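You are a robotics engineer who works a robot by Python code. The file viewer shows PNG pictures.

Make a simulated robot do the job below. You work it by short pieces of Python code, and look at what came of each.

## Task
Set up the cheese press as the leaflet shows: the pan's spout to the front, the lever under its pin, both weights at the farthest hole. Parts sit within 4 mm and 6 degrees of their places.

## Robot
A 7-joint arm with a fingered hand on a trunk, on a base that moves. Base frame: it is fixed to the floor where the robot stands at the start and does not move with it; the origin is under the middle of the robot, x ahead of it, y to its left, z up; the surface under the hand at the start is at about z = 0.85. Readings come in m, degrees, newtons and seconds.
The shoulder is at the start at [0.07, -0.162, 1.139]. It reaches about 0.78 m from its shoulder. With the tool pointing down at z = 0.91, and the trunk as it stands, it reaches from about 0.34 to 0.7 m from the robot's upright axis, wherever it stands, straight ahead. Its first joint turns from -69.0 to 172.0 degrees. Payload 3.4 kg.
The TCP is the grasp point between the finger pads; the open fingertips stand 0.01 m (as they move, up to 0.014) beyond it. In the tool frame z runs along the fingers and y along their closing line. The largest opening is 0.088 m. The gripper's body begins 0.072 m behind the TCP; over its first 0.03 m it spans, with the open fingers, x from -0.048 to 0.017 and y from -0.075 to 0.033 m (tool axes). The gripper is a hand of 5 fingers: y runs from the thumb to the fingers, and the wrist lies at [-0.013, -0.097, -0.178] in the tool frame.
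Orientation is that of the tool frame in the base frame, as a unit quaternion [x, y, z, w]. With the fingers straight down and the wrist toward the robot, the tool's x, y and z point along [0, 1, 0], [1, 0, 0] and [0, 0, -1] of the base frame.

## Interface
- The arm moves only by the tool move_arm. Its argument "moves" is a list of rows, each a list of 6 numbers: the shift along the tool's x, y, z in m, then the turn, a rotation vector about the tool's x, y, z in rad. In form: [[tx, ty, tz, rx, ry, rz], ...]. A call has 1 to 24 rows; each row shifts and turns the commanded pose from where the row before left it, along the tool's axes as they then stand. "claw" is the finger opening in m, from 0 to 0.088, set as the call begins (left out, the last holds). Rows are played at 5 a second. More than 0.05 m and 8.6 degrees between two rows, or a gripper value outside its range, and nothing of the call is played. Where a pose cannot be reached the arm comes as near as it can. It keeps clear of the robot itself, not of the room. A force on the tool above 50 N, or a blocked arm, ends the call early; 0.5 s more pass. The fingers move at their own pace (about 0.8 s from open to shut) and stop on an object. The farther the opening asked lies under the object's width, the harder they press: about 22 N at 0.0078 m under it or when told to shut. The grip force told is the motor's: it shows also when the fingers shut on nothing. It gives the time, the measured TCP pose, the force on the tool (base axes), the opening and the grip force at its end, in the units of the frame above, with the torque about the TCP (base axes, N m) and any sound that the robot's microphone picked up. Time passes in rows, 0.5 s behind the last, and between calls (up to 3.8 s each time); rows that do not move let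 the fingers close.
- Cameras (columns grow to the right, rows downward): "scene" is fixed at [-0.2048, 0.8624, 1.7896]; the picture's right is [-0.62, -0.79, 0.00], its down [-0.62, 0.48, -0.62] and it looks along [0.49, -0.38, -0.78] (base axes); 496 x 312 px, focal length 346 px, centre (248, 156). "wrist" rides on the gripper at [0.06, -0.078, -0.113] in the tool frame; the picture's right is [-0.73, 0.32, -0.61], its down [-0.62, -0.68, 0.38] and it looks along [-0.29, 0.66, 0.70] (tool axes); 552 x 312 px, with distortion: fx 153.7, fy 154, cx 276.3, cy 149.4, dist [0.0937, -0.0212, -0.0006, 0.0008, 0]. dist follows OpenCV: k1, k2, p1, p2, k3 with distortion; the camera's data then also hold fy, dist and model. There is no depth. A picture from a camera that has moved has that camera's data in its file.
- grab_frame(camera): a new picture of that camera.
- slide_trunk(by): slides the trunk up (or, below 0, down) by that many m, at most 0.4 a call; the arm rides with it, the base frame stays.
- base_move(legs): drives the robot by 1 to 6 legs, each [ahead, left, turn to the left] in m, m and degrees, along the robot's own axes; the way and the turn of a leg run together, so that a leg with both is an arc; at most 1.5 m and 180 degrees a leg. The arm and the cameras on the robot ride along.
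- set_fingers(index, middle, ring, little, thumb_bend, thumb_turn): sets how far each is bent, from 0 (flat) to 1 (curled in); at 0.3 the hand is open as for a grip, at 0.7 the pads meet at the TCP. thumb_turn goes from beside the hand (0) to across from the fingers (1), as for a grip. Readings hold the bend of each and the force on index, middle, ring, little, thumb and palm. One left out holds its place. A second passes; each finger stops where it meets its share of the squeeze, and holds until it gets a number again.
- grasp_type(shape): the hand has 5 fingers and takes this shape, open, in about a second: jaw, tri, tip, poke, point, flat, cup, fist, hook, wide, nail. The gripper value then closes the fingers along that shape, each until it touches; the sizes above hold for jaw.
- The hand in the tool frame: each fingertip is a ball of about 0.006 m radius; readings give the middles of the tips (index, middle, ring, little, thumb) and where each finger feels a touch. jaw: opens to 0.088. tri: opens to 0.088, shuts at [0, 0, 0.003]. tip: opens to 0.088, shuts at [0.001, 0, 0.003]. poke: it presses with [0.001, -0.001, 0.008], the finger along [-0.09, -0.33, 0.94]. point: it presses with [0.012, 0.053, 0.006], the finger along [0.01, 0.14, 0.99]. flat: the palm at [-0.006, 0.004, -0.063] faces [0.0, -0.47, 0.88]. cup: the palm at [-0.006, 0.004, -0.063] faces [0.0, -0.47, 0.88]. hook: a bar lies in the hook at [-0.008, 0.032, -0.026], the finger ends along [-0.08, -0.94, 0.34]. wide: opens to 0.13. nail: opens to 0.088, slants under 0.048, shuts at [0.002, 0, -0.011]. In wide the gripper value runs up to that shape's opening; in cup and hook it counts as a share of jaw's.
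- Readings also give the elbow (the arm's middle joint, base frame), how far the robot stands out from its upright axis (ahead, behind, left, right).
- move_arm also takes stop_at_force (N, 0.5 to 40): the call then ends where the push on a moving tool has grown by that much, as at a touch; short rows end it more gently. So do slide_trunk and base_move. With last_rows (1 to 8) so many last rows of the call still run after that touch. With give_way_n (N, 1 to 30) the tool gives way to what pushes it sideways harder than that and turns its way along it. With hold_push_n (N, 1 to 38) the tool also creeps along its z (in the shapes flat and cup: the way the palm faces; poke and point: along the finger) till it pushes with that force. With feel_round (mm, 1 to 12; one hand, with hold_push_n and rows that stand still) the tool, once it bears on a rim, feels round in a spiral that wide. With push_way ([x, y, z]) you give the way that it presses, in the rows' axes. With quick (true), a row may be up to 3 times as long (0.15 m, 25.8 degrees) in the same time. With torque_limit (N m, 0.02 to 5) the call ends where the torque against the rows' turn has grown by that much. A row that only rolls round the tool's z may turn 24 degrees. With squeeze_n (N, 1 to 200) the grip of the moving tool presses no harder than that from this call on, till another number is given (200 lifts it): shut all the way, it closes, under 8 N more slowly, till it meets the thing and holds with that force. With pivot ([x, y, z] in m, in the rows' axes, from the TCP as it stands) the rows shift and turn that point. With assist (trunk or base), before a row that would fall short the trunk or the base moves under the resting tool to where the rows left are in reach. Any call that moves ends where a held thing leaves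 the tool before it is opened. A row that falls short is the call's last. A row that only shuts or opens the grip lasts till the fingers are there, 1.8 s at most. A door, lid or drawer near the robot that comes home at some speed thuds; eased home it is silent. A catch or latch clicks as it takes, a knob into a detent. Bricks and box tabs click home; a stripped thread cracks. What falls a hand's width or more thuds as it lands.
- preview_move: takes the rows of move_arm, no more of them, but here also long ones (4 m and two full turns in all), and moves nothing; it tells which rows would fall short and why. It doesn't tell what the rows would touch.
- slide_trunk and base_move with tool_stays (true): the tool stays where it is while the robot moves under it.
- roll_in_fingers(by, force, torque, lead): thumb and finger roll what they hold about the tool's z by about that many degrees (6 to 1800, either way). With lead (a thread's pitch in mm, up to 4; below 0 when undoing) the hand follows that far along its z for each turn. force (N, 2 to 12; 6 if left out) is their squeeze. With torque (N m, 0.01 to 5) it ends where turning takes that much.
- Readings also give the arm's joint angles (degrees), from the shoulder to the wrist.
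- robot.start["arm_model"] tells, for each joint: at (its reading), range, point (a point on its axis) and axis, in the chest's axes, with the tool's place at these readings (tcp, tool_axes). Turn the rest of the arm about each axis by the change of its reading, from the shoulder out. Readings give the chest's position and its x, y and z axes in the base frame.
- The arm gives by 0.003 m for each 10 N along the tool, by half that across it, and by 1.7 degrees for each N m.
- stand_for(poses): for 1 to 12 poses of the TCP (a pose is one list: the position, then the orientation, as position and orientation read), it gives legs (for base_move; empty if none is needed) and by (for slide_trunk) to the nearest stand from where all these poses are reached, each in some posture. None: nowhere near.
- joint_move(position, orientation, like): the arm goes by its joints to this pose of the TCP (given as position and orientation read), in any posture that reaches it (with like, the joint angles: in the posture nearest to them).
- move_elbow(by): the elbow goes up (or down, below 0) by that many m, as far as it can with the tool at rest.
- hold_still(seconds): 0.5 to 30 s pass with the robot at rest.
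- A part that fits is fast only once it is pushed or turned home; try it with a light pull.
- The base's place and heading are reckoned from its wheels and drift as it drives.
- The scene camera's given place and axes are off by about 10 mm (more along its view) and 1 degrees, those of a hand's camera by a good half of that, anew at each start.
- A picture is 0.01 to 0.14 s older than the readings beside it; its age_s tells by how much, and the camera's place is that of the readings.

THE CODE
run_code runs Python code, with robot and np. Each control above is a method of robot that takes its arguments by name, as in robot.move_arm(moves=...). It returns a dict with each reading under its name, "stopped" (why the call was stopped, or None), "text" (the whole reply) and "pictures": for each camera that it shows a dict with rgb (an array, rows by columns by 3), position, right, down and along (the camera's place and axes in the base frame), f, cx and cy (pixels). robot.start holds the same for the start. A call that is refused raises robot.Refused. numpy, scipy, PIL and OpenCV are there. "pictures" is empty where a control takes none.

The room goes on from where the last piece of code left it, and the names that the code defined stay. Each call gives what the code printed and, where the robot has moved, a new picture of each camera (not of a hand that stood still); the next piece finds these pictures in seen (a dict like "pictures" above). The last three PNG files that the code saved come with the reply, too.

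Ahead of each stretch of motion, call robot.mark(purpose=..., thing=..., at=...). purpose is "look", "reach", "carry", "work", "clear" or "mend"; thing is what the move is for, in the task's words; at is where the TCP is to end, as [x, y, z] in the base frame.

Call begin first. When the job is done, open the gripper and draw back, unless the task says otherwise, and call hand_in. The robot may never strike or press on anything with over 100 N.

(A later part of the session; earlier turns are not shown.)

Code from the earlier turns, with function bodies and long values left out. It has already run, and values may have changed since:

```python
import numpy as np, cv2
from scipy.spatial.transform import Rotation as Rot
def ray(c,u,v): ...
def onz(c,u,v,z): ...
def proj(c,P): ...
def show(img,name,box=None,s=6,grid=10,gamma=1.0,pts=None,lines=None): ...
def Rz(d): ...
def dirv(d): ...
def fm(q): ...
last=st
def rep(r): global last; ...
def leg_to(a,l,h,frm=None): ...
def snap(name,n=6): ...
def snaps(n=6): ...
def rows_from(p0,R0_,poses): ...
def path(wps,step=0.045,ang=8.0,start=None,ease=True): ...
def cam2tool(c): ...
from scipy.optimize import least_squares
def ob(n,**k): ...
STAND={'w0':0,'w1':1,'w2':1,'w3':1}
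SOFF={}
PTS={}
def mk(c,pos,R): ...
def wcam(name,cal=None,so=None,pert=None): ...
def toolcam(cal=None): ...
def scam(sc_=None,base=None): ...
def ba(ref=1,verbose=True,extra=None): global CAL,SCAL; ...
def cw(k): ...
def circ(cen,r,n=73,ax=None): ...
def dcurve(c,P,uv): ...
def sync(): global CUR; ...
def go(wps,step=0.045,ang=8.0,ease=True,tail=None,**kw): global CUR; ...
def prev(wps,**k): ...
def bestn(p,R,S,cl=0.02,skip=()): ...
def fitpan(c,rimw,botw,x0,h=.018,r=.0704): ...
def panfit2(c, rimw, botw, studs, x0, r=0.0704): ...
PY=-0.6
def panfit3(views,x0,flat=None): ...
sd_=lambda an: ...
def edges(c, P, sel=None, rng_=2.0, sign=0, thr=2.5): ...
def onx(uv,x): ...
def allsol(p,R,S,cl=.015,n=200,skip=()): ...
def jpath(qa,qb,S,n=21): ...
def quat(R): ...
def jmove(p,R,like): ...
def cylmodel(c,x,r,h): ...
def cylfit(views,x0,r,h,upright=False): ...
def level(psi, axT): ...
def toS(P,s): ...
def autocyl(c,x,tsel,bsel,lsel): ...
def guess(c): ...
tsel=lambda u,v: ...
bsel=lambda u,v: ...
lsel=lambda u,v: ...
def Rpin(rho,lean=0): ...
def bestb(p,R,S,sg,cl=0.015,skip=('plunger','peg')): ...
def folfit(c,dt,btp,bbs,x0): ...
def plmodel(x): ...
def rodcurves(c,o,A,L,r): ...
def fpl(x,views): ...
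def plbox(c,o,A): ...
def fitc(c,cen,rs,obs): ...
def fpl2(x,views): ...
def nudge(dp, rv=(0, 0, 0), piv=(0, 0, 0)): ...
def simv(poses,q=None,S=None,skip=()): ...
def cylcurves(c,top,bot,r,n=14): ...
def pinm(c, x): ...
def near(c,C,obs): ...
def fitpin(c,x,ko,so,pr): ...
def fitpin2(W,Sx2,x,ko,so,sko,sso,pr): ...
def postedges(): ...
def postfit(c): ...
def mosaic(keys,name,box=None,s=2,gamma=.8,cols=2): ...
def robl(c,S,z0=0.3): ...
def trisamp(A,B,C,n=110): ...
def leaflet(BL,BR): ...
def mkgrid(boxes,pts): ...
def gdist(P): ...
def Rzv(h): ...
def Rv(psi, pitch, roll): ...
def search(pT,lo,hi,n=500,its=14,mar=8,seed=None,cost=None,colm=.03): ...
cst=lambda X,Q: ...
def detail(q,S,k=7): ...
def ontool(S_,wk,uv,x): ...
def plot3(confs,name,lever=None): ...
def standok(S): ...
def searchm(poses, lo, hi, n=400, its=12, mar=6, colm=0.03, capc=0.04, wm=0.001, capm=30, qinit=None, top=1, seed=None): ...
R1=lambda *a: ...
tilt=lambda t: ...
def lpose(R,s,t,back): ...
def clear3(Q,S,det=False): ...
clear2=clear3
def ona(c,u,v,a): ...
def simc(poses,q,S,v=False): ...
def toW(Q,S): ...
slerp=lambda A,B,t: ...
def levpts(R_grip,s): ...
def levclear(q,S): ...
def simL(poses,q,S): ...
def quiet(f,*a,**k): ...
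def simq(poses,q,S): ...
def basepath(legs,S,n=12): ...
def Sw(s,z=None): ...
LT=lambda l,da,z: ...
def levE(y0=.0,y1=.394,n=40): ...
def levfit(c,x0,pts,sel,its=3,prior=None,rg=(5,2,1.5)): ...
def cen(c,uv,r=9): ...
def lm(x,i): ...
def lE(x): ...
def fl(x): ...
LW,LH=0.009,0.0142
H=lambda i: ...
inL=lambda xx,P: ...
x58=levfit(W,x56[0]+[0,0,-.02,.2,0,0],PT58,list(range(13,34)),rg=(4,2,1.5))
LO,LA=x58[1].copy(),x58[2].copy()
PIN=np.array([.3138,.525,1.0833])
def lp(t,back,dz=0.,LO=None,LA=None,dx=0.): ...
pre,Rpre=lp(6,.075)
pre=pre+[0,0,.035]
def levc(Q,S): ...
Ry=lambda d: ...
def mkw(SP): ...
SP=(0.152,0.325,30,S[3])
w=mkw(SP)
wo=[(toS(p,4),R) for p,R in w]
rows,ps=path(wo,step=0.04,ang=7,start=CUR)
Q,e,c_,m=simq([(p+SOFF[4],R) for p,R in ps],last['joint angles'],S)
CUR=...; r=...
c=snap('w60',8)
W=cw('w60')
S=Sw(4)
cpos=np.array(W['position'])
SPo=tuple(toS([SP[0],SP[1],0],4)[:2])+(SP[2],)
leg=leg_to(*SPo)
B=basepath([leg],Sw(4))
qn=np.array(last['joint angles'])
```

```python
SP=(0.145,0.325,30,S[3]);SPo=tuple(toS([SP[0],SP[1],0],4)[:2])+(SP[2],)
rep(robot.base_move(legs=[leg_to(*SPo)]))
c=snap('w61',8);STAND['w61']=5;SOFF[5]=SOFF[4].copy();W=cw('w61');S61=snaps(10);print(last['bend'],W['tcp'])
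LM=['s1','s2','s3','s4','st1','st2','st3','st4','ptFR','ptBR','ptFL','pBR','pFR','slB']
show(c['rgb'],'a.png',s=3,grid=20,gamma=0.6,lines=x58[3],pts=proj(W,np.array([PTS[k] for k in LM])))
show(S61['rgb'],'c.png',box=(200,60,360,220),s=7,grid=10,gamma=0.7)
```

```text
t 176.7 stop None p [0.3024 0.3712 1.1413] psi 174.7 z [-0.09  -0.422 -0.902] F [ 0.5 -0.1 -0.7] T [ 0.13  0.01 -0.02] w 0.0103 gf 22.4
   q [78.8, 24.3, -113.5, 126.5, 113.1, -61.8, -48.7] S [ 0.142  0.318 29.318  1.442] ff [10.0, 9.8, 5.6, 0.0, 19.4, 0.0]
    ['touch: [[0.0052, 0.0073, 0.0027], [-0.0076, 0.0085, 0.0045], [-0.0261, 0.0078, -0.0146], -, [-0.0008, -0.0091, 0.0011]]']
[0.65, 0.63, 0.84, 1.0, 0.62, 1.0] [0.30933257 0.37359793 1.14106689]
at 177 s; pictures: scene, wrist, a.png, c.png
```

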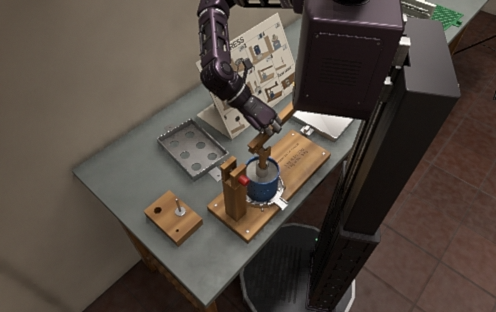

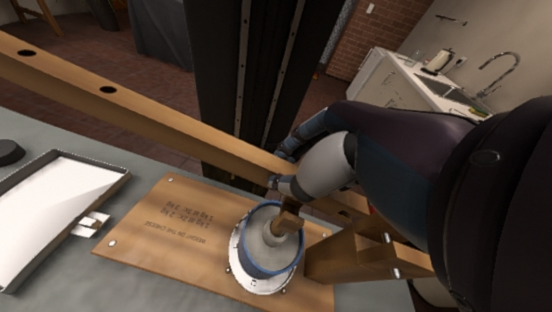

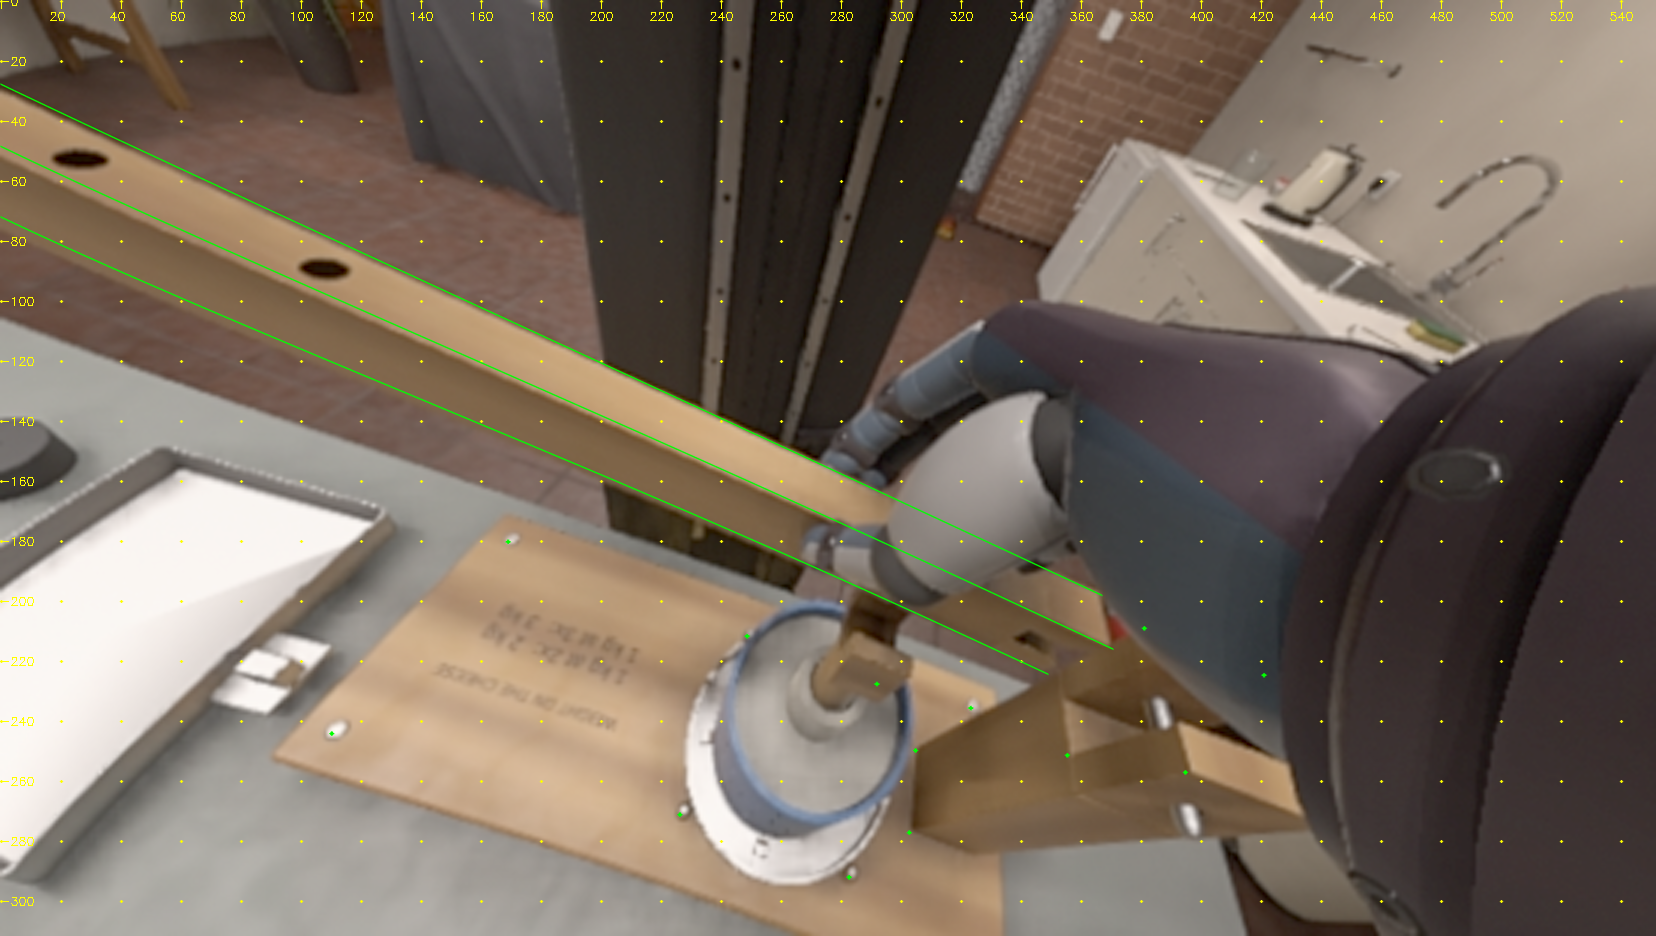

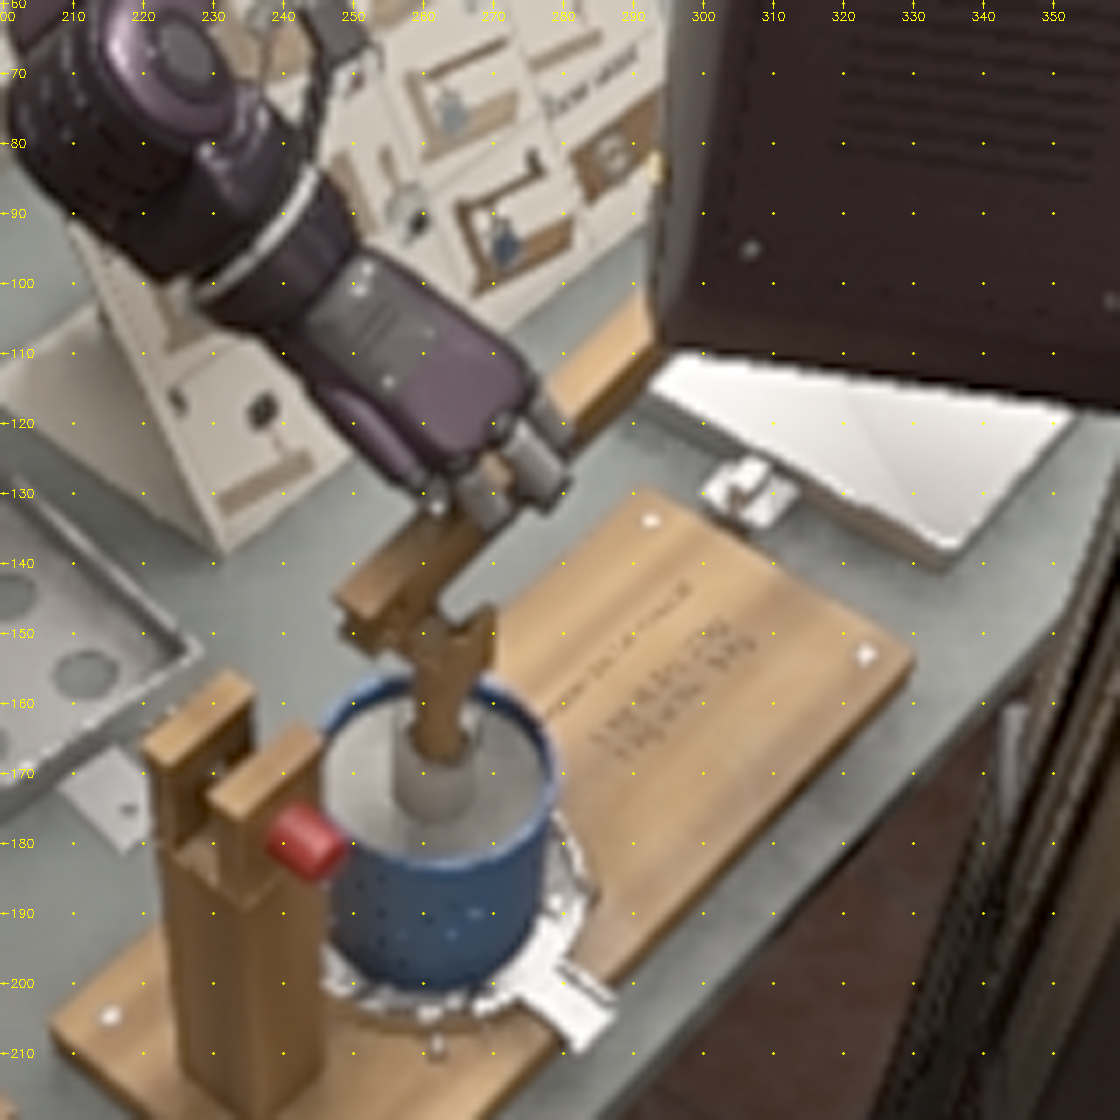

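```python
show(c['rgb'],'a.png',box=(300,180,440,300),s=10,grid=10,gamma=0.6)
show(c['rgb'],'b.png',box=(220,185,330,300),s=10,grid=10,gamma=0.7)
show(S61['rgb'],'c.png',box=(215,125,280,195),s=17,grid=5,gamma=0.7)
def bright(c,uv,r=5):
    g=c['f32'][...,2];u,v=int(round(uv[0])),int(round(uv[1]));vv,uu=np.mgrid[v-r:v+r+1,u-r:u+r+1];s=g[vv,uu];w=np.clip(s-(np.median(s)+.4*(s.max()-np.median(s))),0,None)>0;return np.array([uu[w].mean(),vv[w].mean()])
print([bright(W,uv).round(1) for uv in [(170.7,179),(112,243),(324,234.5)]])
```

```text
[array([170.3, 179.1]), array([111.6, 242.8]), array([324. , 234.5])]
at 177 s; pictures: a.png, b.png, c.png
```

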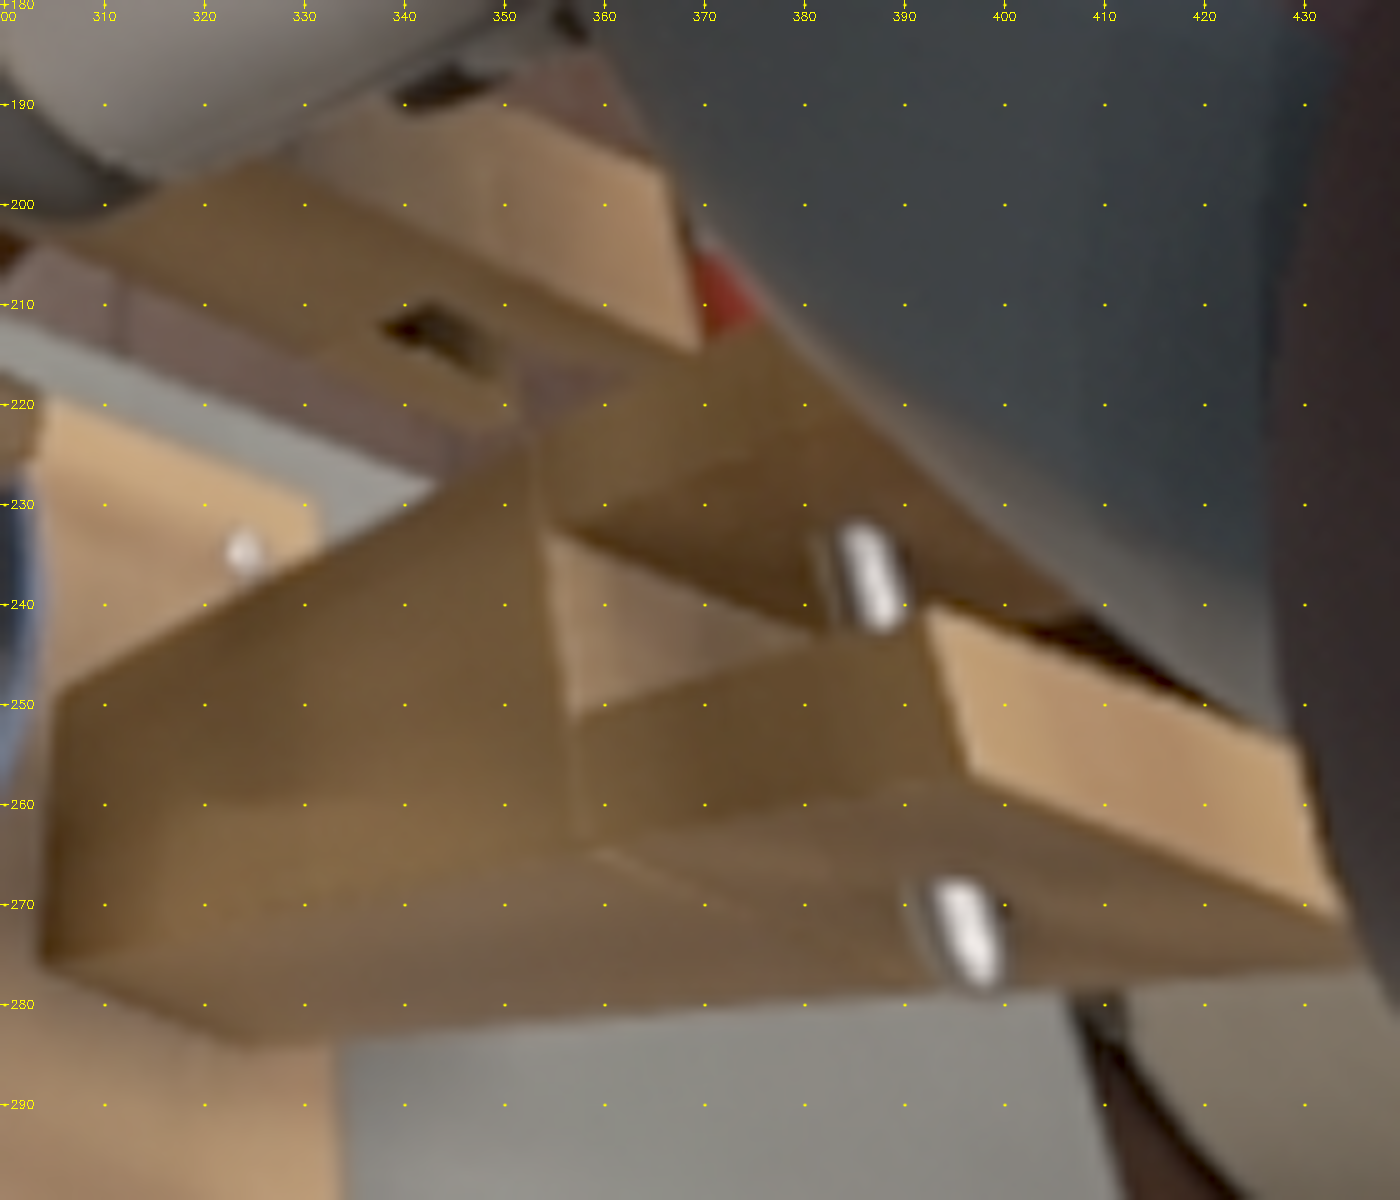

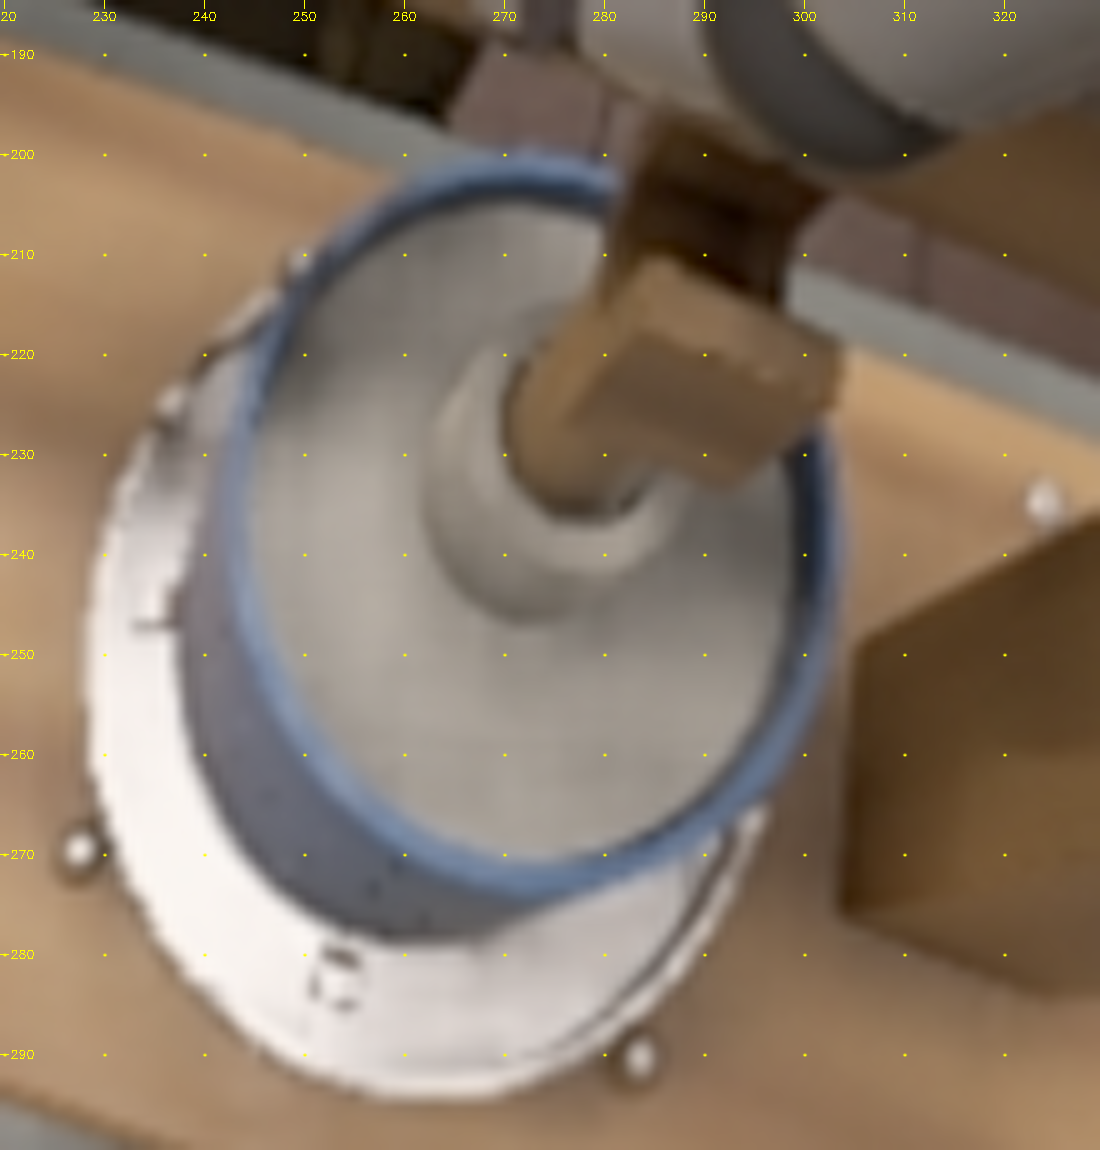

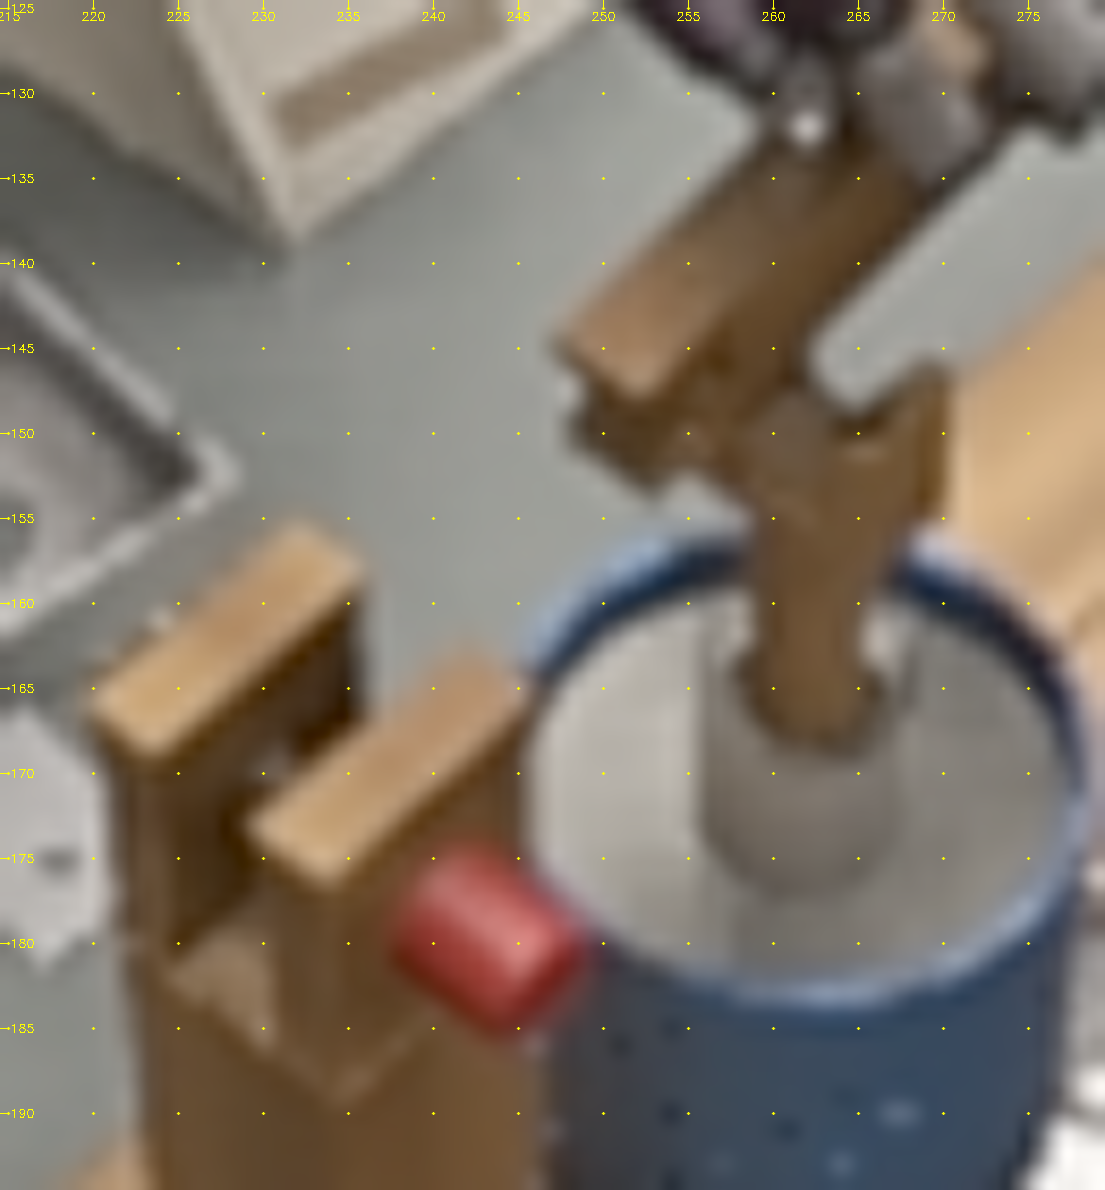

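```python
def postP(i,j,z,ws=.0105): 
    a={-2:-.023,-1:-ws,1:ws,2:.023}[i];return np.array([.3138,.5252,0])+Rz(PY)@np.array([a,j*.0227,0])+[0,0,z]
ZT,ZF=1.1135,1.057
SPOST=[((2,-1,ZT),(232.3,155.3)),((1,-1,ZT),(236,157.8)),((2,1,ZT),(219.5,165.8)),((1,1,ZT),(223.3,169)),((-1,1,ZT),(229,173)),((-2,1,ZT),(233.7,176.7)),((-1,-1,ZT),(242,162.3)),((-2,-1,ZT),(246,165.3))]
def joint(name,S_,wpost,wlm,wlev,slev,sel,LO,LA,pl=(.002,.03)):
    Sx=scam(base=S_);so=SOFF[STAND[name]];obs={}
    def mk_(x):
        c=wcam(name,None,so,x[:6]);AT=Rot.from_rotvec(x[9:12]).as_matrix()@LA;oT=LO+x[6:9];o=c['tcp']+c['Rt']@oT;A=c['Rt']@AT
        return c,o,A,oT,AT
    def f(x):
        c,o,A,oT,AT=mk_(x);T=lambda P:o+np.asarray(P)@A.T
        out=[x[:3]/.006,x[3:6]/[.004,.004,.01],x[6:9]/pl[0],x[9:12]/pl[1],[(x[14]-.0105)/.001]]
        out+=[(proj(c,postP(*m,ws=x[14]))[0]-uv)/.7 for m,uv in wpost]+[(proj(c,PTS[k])[0]-uv)/.8 for k,uv in wlm]+[(proj(c,T(m))[0]-uv)/s for m,uv,s in wlev]
        out+=[(proj(Sx,postP(*m,ws=x[14]))[0]+x[12:14]-uv)/.4 for m,uv in SPOST]+[(proj(Sx,T(m))[0]+x[12:14]-uv)/.4 for m,uv in slev]
        out+=[dcurve(c,T(levE()[k]),o_)/1.0 for k,o_ in obs.items() if o_]
        return np.concatenate(out)
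    x=np.zeros(15);x[14]=.0105
    for it in range(3):
        r=least_squares(f,x,x_scale=.001,loss='soft_l1');x=r.x;c,o,A,oT,AT=mk_(x)
        obs={k:edges(c,o+e@A.T,[i for i in sel if 5<proj(c,o+A@e[i])[0,0]],2,thr=4) for k,e in levE().items()}
    print('pert',(x[:3]*1000).round(1),np.degrees(x[3:6]).round(2),'ws %.4f'%x[14],'rms %.2f'%r.fun.std(),'in hand',(x[6:9]*1000).round(1),np.degrees(x[9:12]).round(1))
    B=Rz(180+PY).T@A;print('end-pin (a,l,z)',((o-PIN)@Rz(PY)*1000).round(1),'yaw %.1f rise %.1f roll %.1f'%(np.degrees(np.arctan2(-B[0,1],B[1,1])),np.degrees(np.arcsin(B[2,1])),np.degrees(np.arcsin(-B[2,0]))),'tcp in lever',(AT.T@-oT).round(4))
    Sx['cx']+=x[12];Sx['cy']+=x[13]
    return dict(c=c,S=Sx,o=o,A=A,oT=oT,AT=AT,x=x)
wpost=[((2,-1,.88),(303.5,276)),((-2,-1,.88),(305.7,248.3)),((2,1,.88),(324,284.3)),((-2,-1,ZF),(353,222.3)),((2,-1,ZF),(358.5,264.7)),((-1,-1,ZF),(354.2,232.7)),((1,-1,ZF),(357,251)),((1,-1,ZT),(392.5,239.8)),((2,-1,ZT),(396.5,257)),((2,1,ZT),(434.5,272))]
wlm=[('s3',(170.3,179.1)),('s4',(111.6,242.8)),('s2',(324,234.5)),('st1',(227.4,269.7)),('st4',(283.5,290.3))]
wlev=[(H(0),cen(W,(107.7,89))[0],.6),(H(1),cen(W,(26.3,52.3),12)[0],1.),((-LW,0,LH),(369.7,214.5),.5),((LW,0,LH),(365.7,196.3),.5),((-LW,0,-LH),(348,223),1)]
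slev=[((-LW,0,LH),(247.3,144.8)),((LW,0,LH),(252.2,147.8)),((-LW,0,-LH),(247.8,150.3)),((LW,0,-LH),(252.7,153.8))]
J=joint('w61',S61,wpost,wlm,wlev,slev,list(range(13,34))+[1,2,3,4],LO,LA)
c=J['c'];print('fork',[onz(c,*uv,1.0897).round(4) for uv in [(285,210),(304,219),(283,217),(302.5,226),(284,196)]])
def ona2(c,u,v,n,p):
    d=ray(c,u,v);o=np.array(c['position']);return o+d*((p-o)@n)/(d@n)
print('pin',ona2(c,385,234,dirv(PY),postP(-1,0,0)).round(4),ona2(c,394.5,270,dirv(PY),postP(2,0,0)).round(4))
print('slot',[(J['A'].T@(ona2(c,*uv,J['A'][:,0],J['o']-LW*J['A'][:,0])-J['o'])).round(4) for uv in [(337.5,212.3),(352,221.7),(364,216.5),(344,209.7)]])
```

```text
pert [ 1.5 -2.  -1. ] [ 0.05 -0.05  0.04] ws 0.0103 rms 1.44 in hand [-0.3  1.1  1.2] [ 1.1  0.7 -0.7]
end-pin (a,l,z) [ -1.2 -62.6  38.8] yaw 0.5 rise 6.7 roll 1.1 tcp in lever [0.0008 0.0923 0.0073]
fork [array([0.323 , 0.3968, 1.0897]), array([0.3251, 0.4199, 1.0897]), array([0.3311, 0.3961, 1.0897]), array([0.3329, 0.4189, 1.0897]), array([0.3071, 0.3924, 1.0897])]
pin [0.3033 0.5248 1.083 ] [0.3368 0.5284 1.0788]
slot [array([-0.009 ,  0.0201, -0.0035]), array([-0.009 ,  0.0002, -0.0081]), array([-0.009 ,  0.0007,  0.0084]), array([-0.009 ,  0.0193,  0.005 ])]
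at 177 s; pictures: none, as the robot has not moved
```

```python
LO,LA=J['oT'].copy(),J['AT'].copy();SOFF[5]=SOFF[5]+[J['x'][0],J['x'][1],0]
def relto(J,tgt):
    # commanded pose that moves the measured tool pose onto tgt
    c=J['c'];return (CUR[0]+tgt[0]-c['tcp'],tgt[1]@c['Rt'].T@CUR[1])
t1=lp(8,.0475);tm=lp(8,.060,.010)
print(t1[0],J['c']['tcp']);IGN=False
wps=[relto(J,tm),relto(J,t1)]
# CUR after a base move: re-read
sync();wps=[relto(J,tm),relto(J,t1)]
simc([tm,t1,lp(8,0),lp(0,0)],last['joint angles'],Sw(5),True)
go(wps,step=0.009,ang=2,stop_at_force=3)
c=snap('w62',8);STAND['w62']=5;W=cw('w62');S62=snaps(10)
show(c['rgb'],'a.png',box=(280,165,420,285),s=10,grid=10,gamma=0.55)
show(S62['rgb'],'c.png',box=(215,125,280,195),s=17,grid=5,gamma=0.7)
show(c['rgb'],'b.png',s=3,grid=20,gamma=0.6,pts=proj(W,np.array([PTS[k] for k in LM])))
```

```text
[0.31171146 0.40395761 1.10771274] [0.3108047  0.37160363 1.14002521]
     [0.312 0.393 1.119] [  75.   21. -114.  119.  114.  -63.  -52.] e 0.000 cl 0.032 m 18 h0.000,-0.025,0.002
     [0.312 0.404 1.108] [  74.   19. -114.  115.  114.  -63.  -54.] e 0.000 cl 0.019 m 18 h0.000,-0.025,0.002
     [0.312 0.451 1.101] [  73.   11. -111.  104.  118.  -66.  -57.] e 0.000 cl 0.010 m 15 h-0.034,0.008,-0.039
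     [0.312 0.449 1.091] [  72.   15. -112.  109.  112.  -60.  -59.] e 0.000 cl 0.011 m 21 h-0.034,0.008,-0.039
n 4 err 0.0000 clear 0.010 (h-0.034,0.008,-0.039 @2) margin 15 [  72.   15. -112.  109.  112.  -60.  -59.]
t 179.3 stop None p [0.3054 0.4056 1.1089] psi 174.3 z [-0.11  -0.441 -0.891] F [ 0.   0.  -1.2] T [ 0.15  0.01 -0.01] w 0.0103 gf 22.6
   q [73.9, 19.1, -113.0, 115.0, 114.5, -63.8, -53.9] S [ 0.142  0.32  29.323  1.44 ] ff [10.1, 9.9, 5.5, 0.1, 19.5, 0.1]
    ['touch: [[0.0059, 0.0078, 0.0032], [-0.007, 0.0093, 0.0046], [-0.0248, 0.0071, -0.0155], -, [-0.0017, -0.0093, 0.0036]]', "joints allow a turn about the tool's z of: [80.0, -90.0]"]
   err mm [3.1 3.7 0.1] deg 0.2
at 179 s; pictures: scene, wrist, a.png, c.png, b.png
```

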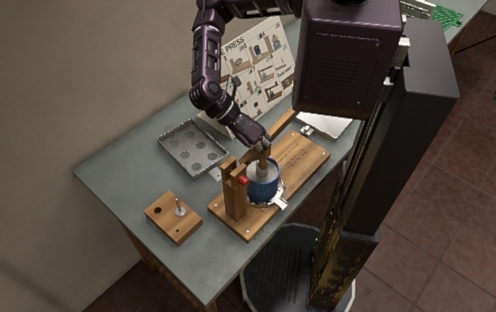

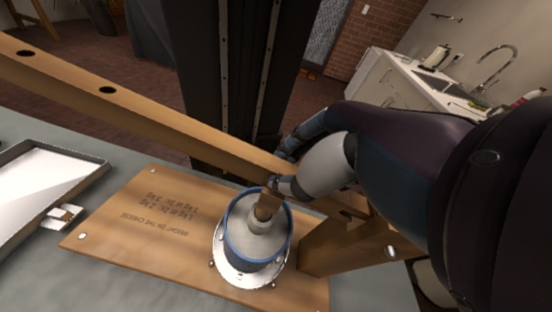

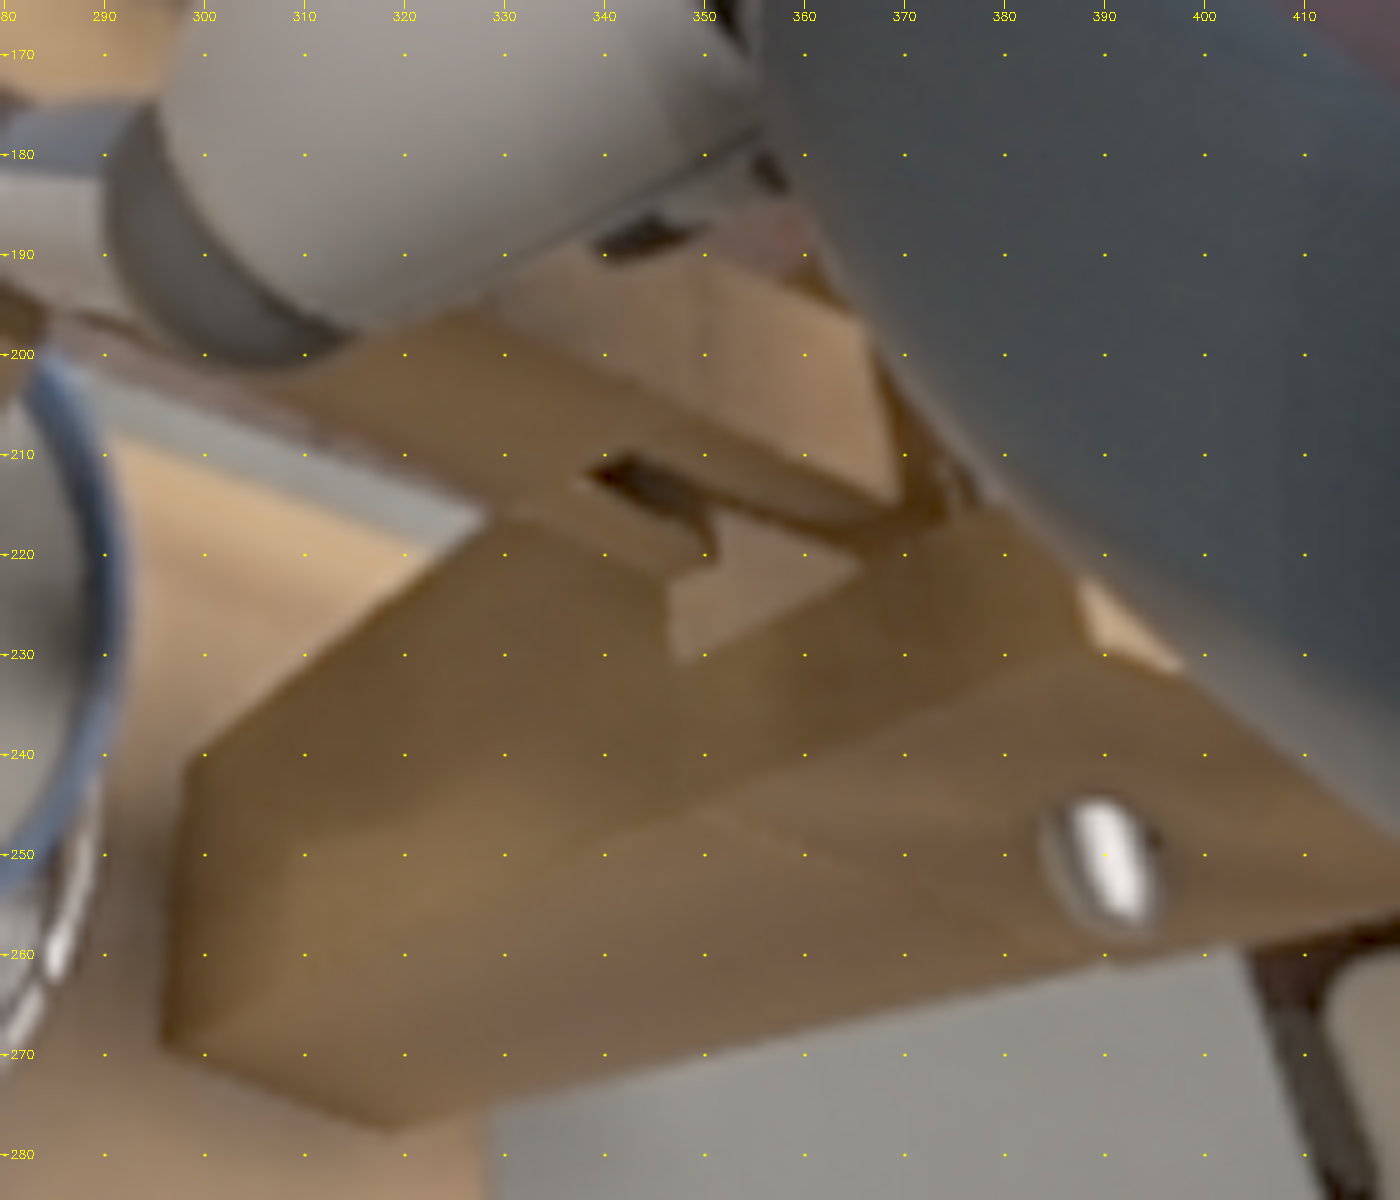

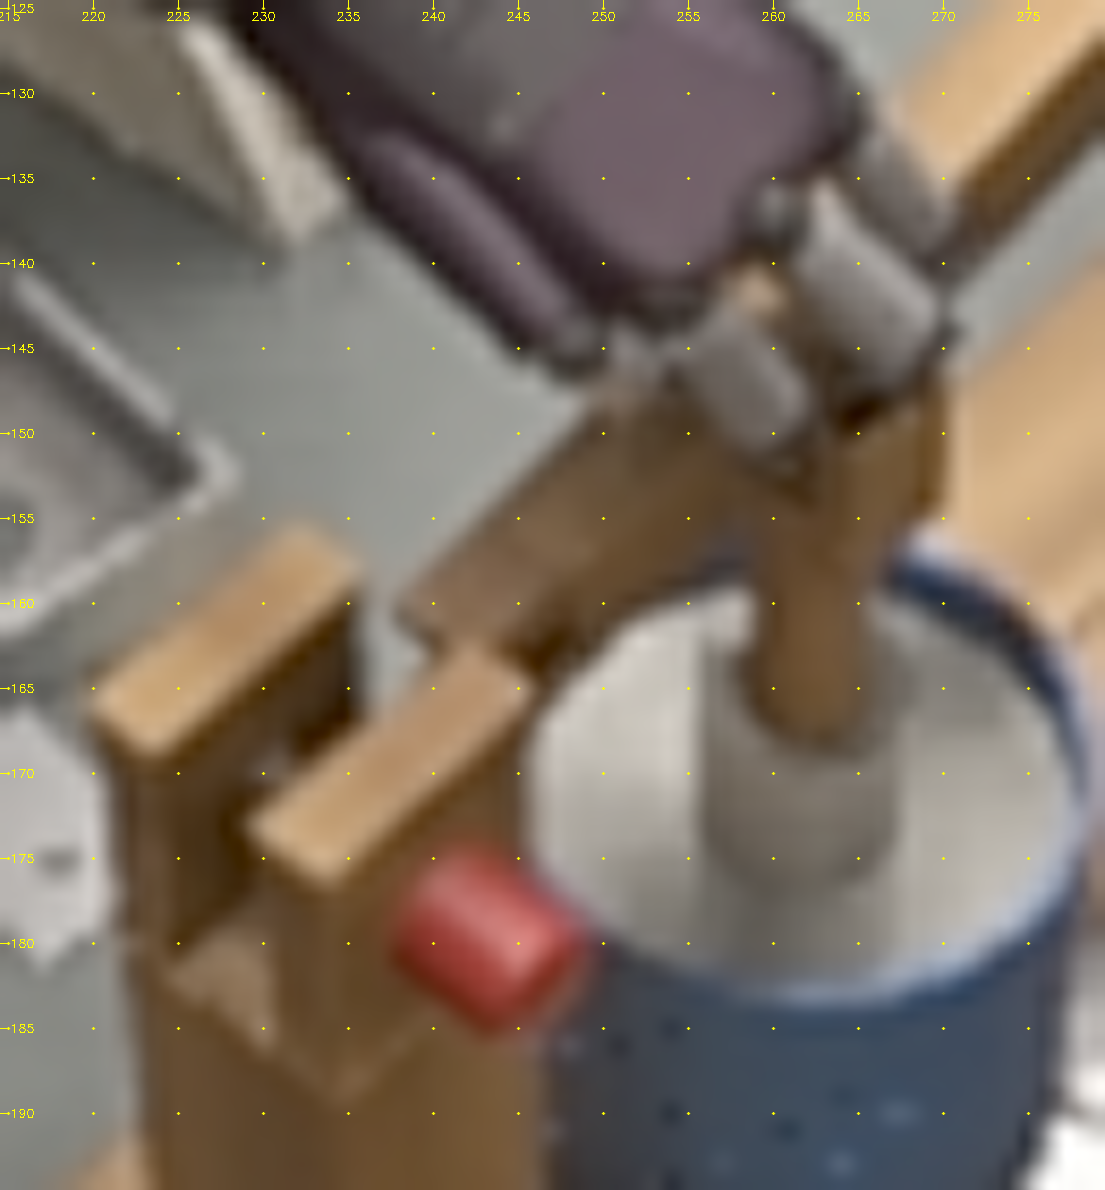

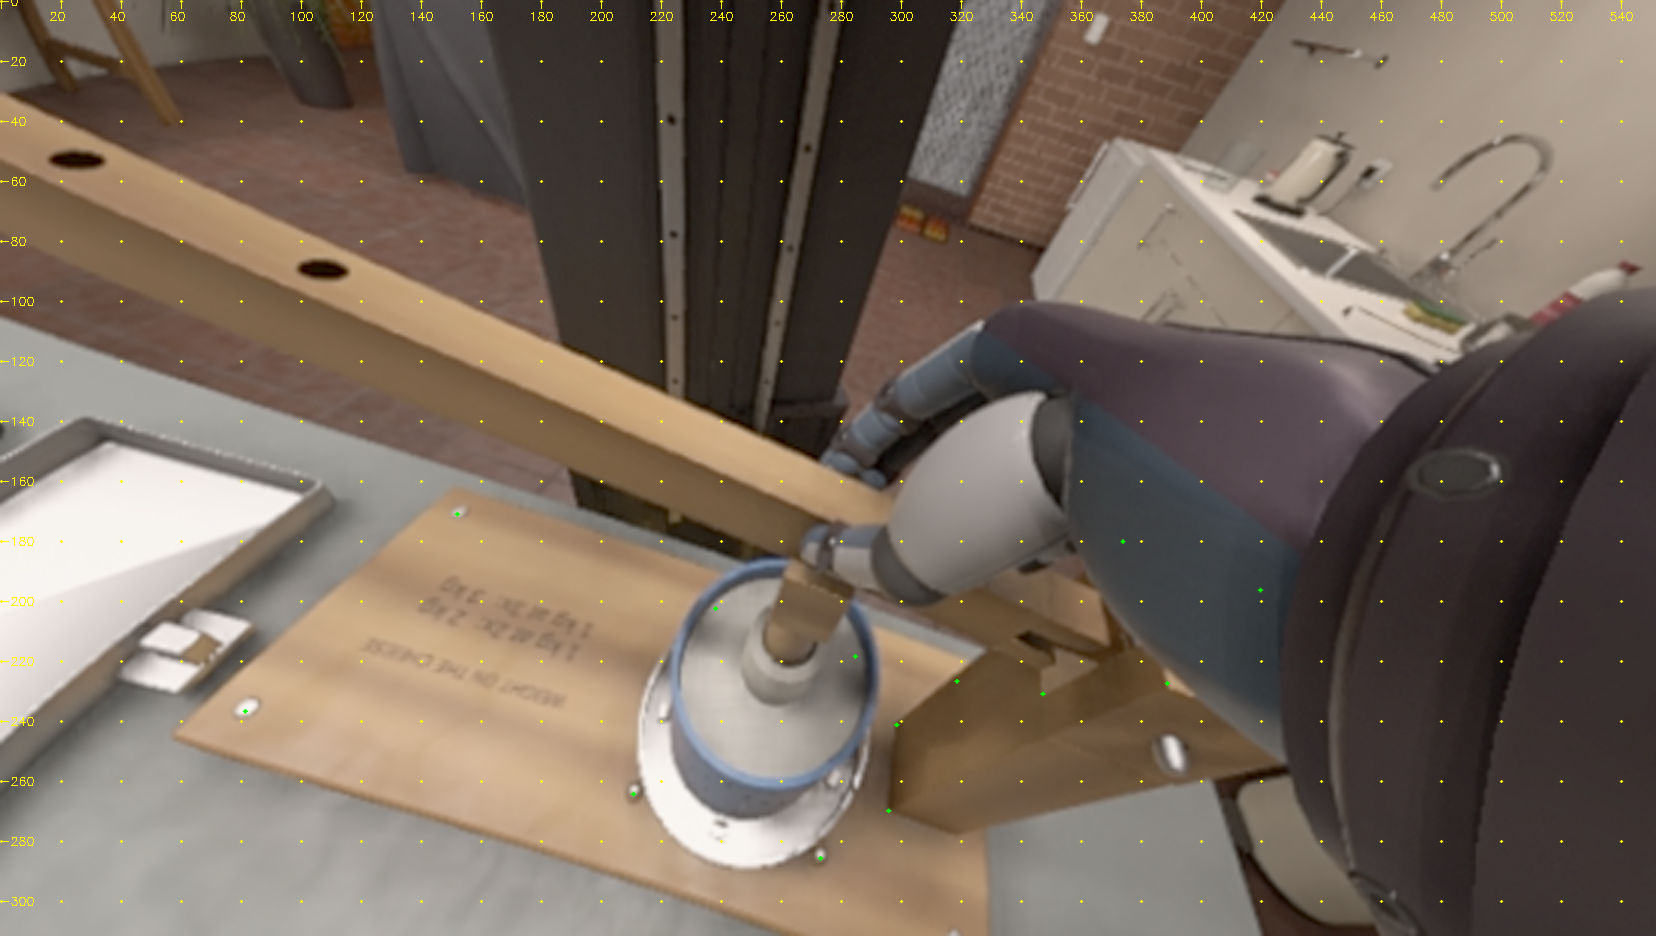

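```python
wpost=[((2,-1,.88),(295.7,269.3)),((-2,-1,.88),(298.5,240.7)),((2,1,.88),(319,278)),((2,-1,ZF),(349,245.5)),((1,-1,ZF),(347,231)),((2,-1,ZT),(389.3,229))]
wlm=[('s3',bright(W,(152.7,170))),('s4',bright(W,(82,235.3),6)),('st1',(211,263.5)),('st4',(273,284.5))]
wlev=[(H(0),cen(W,(107,89.3))[0],.6),(H(1),cen(W,(25.3,52.7),12)[0],1.),((-LW,0,LH),(369.7,214.7),.5),((LW,0,LH),(365.7,196.5),.5),((-LW,0,-LH),(346.5,222.7),1),((-LW,.0201,-.0035),(337.7,212.3),1)]
slev=[((-LW,0,LH),(237.3,160.3))]
J=joint('w62',S62,wpost,wlm,wlev,slev,list(range(13,34))+[1,2,3],LO,LA,pl=(.001,.01))
c=J['c'];T=lambda P:J['o']+np.asarray(P)@J['A'].T
PL=[[postP(i,-1,ZF,J['x'][14]),postP(i,-1,ZT,J['x'][14])] for i in (-2,-1,1,2)]
LL=[T(e[:14]) for e in levE().values()]+[T([(-LW,0,-LH),(-LW,0,LH),(LW,0,LH)])]
show(W['rgb'],'a.png',box=(300,175,410,265),s=12,grid=0,gamma=0.55,lines=[proj(c,l) for l in PL+LL])
show(S62['rgb'],'c.png',box=(220,140,270,185),s=22,grid=0,gamma=0.7,lines=[proj(J['S'],l) for l in PL+LL+[T([(LW,0,-LH),(LW,.06,-LH)])]])
print('tcp',c['tcp'],W['tcp'])
```

```text
pert [-0.6 -0.4 -0.6] [ 0.02 -0.23  0.29] ws 0.0099 rms 0.53 in hand [ 0.  0. -0.] [-0.  -0.  -0.1]
end-pin (a,l,z) [  0.1 -28.8   3.7] yaw 0.4 rise 7.9 roll 0.1 tcp in lever [0.001  0.0922 0.0073]
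tcp [0.3123742  0.40588414 1.10694625] [0.31297702 0.40627463 1.10755342]
at 179 s; pictures: a.png, c.png
```

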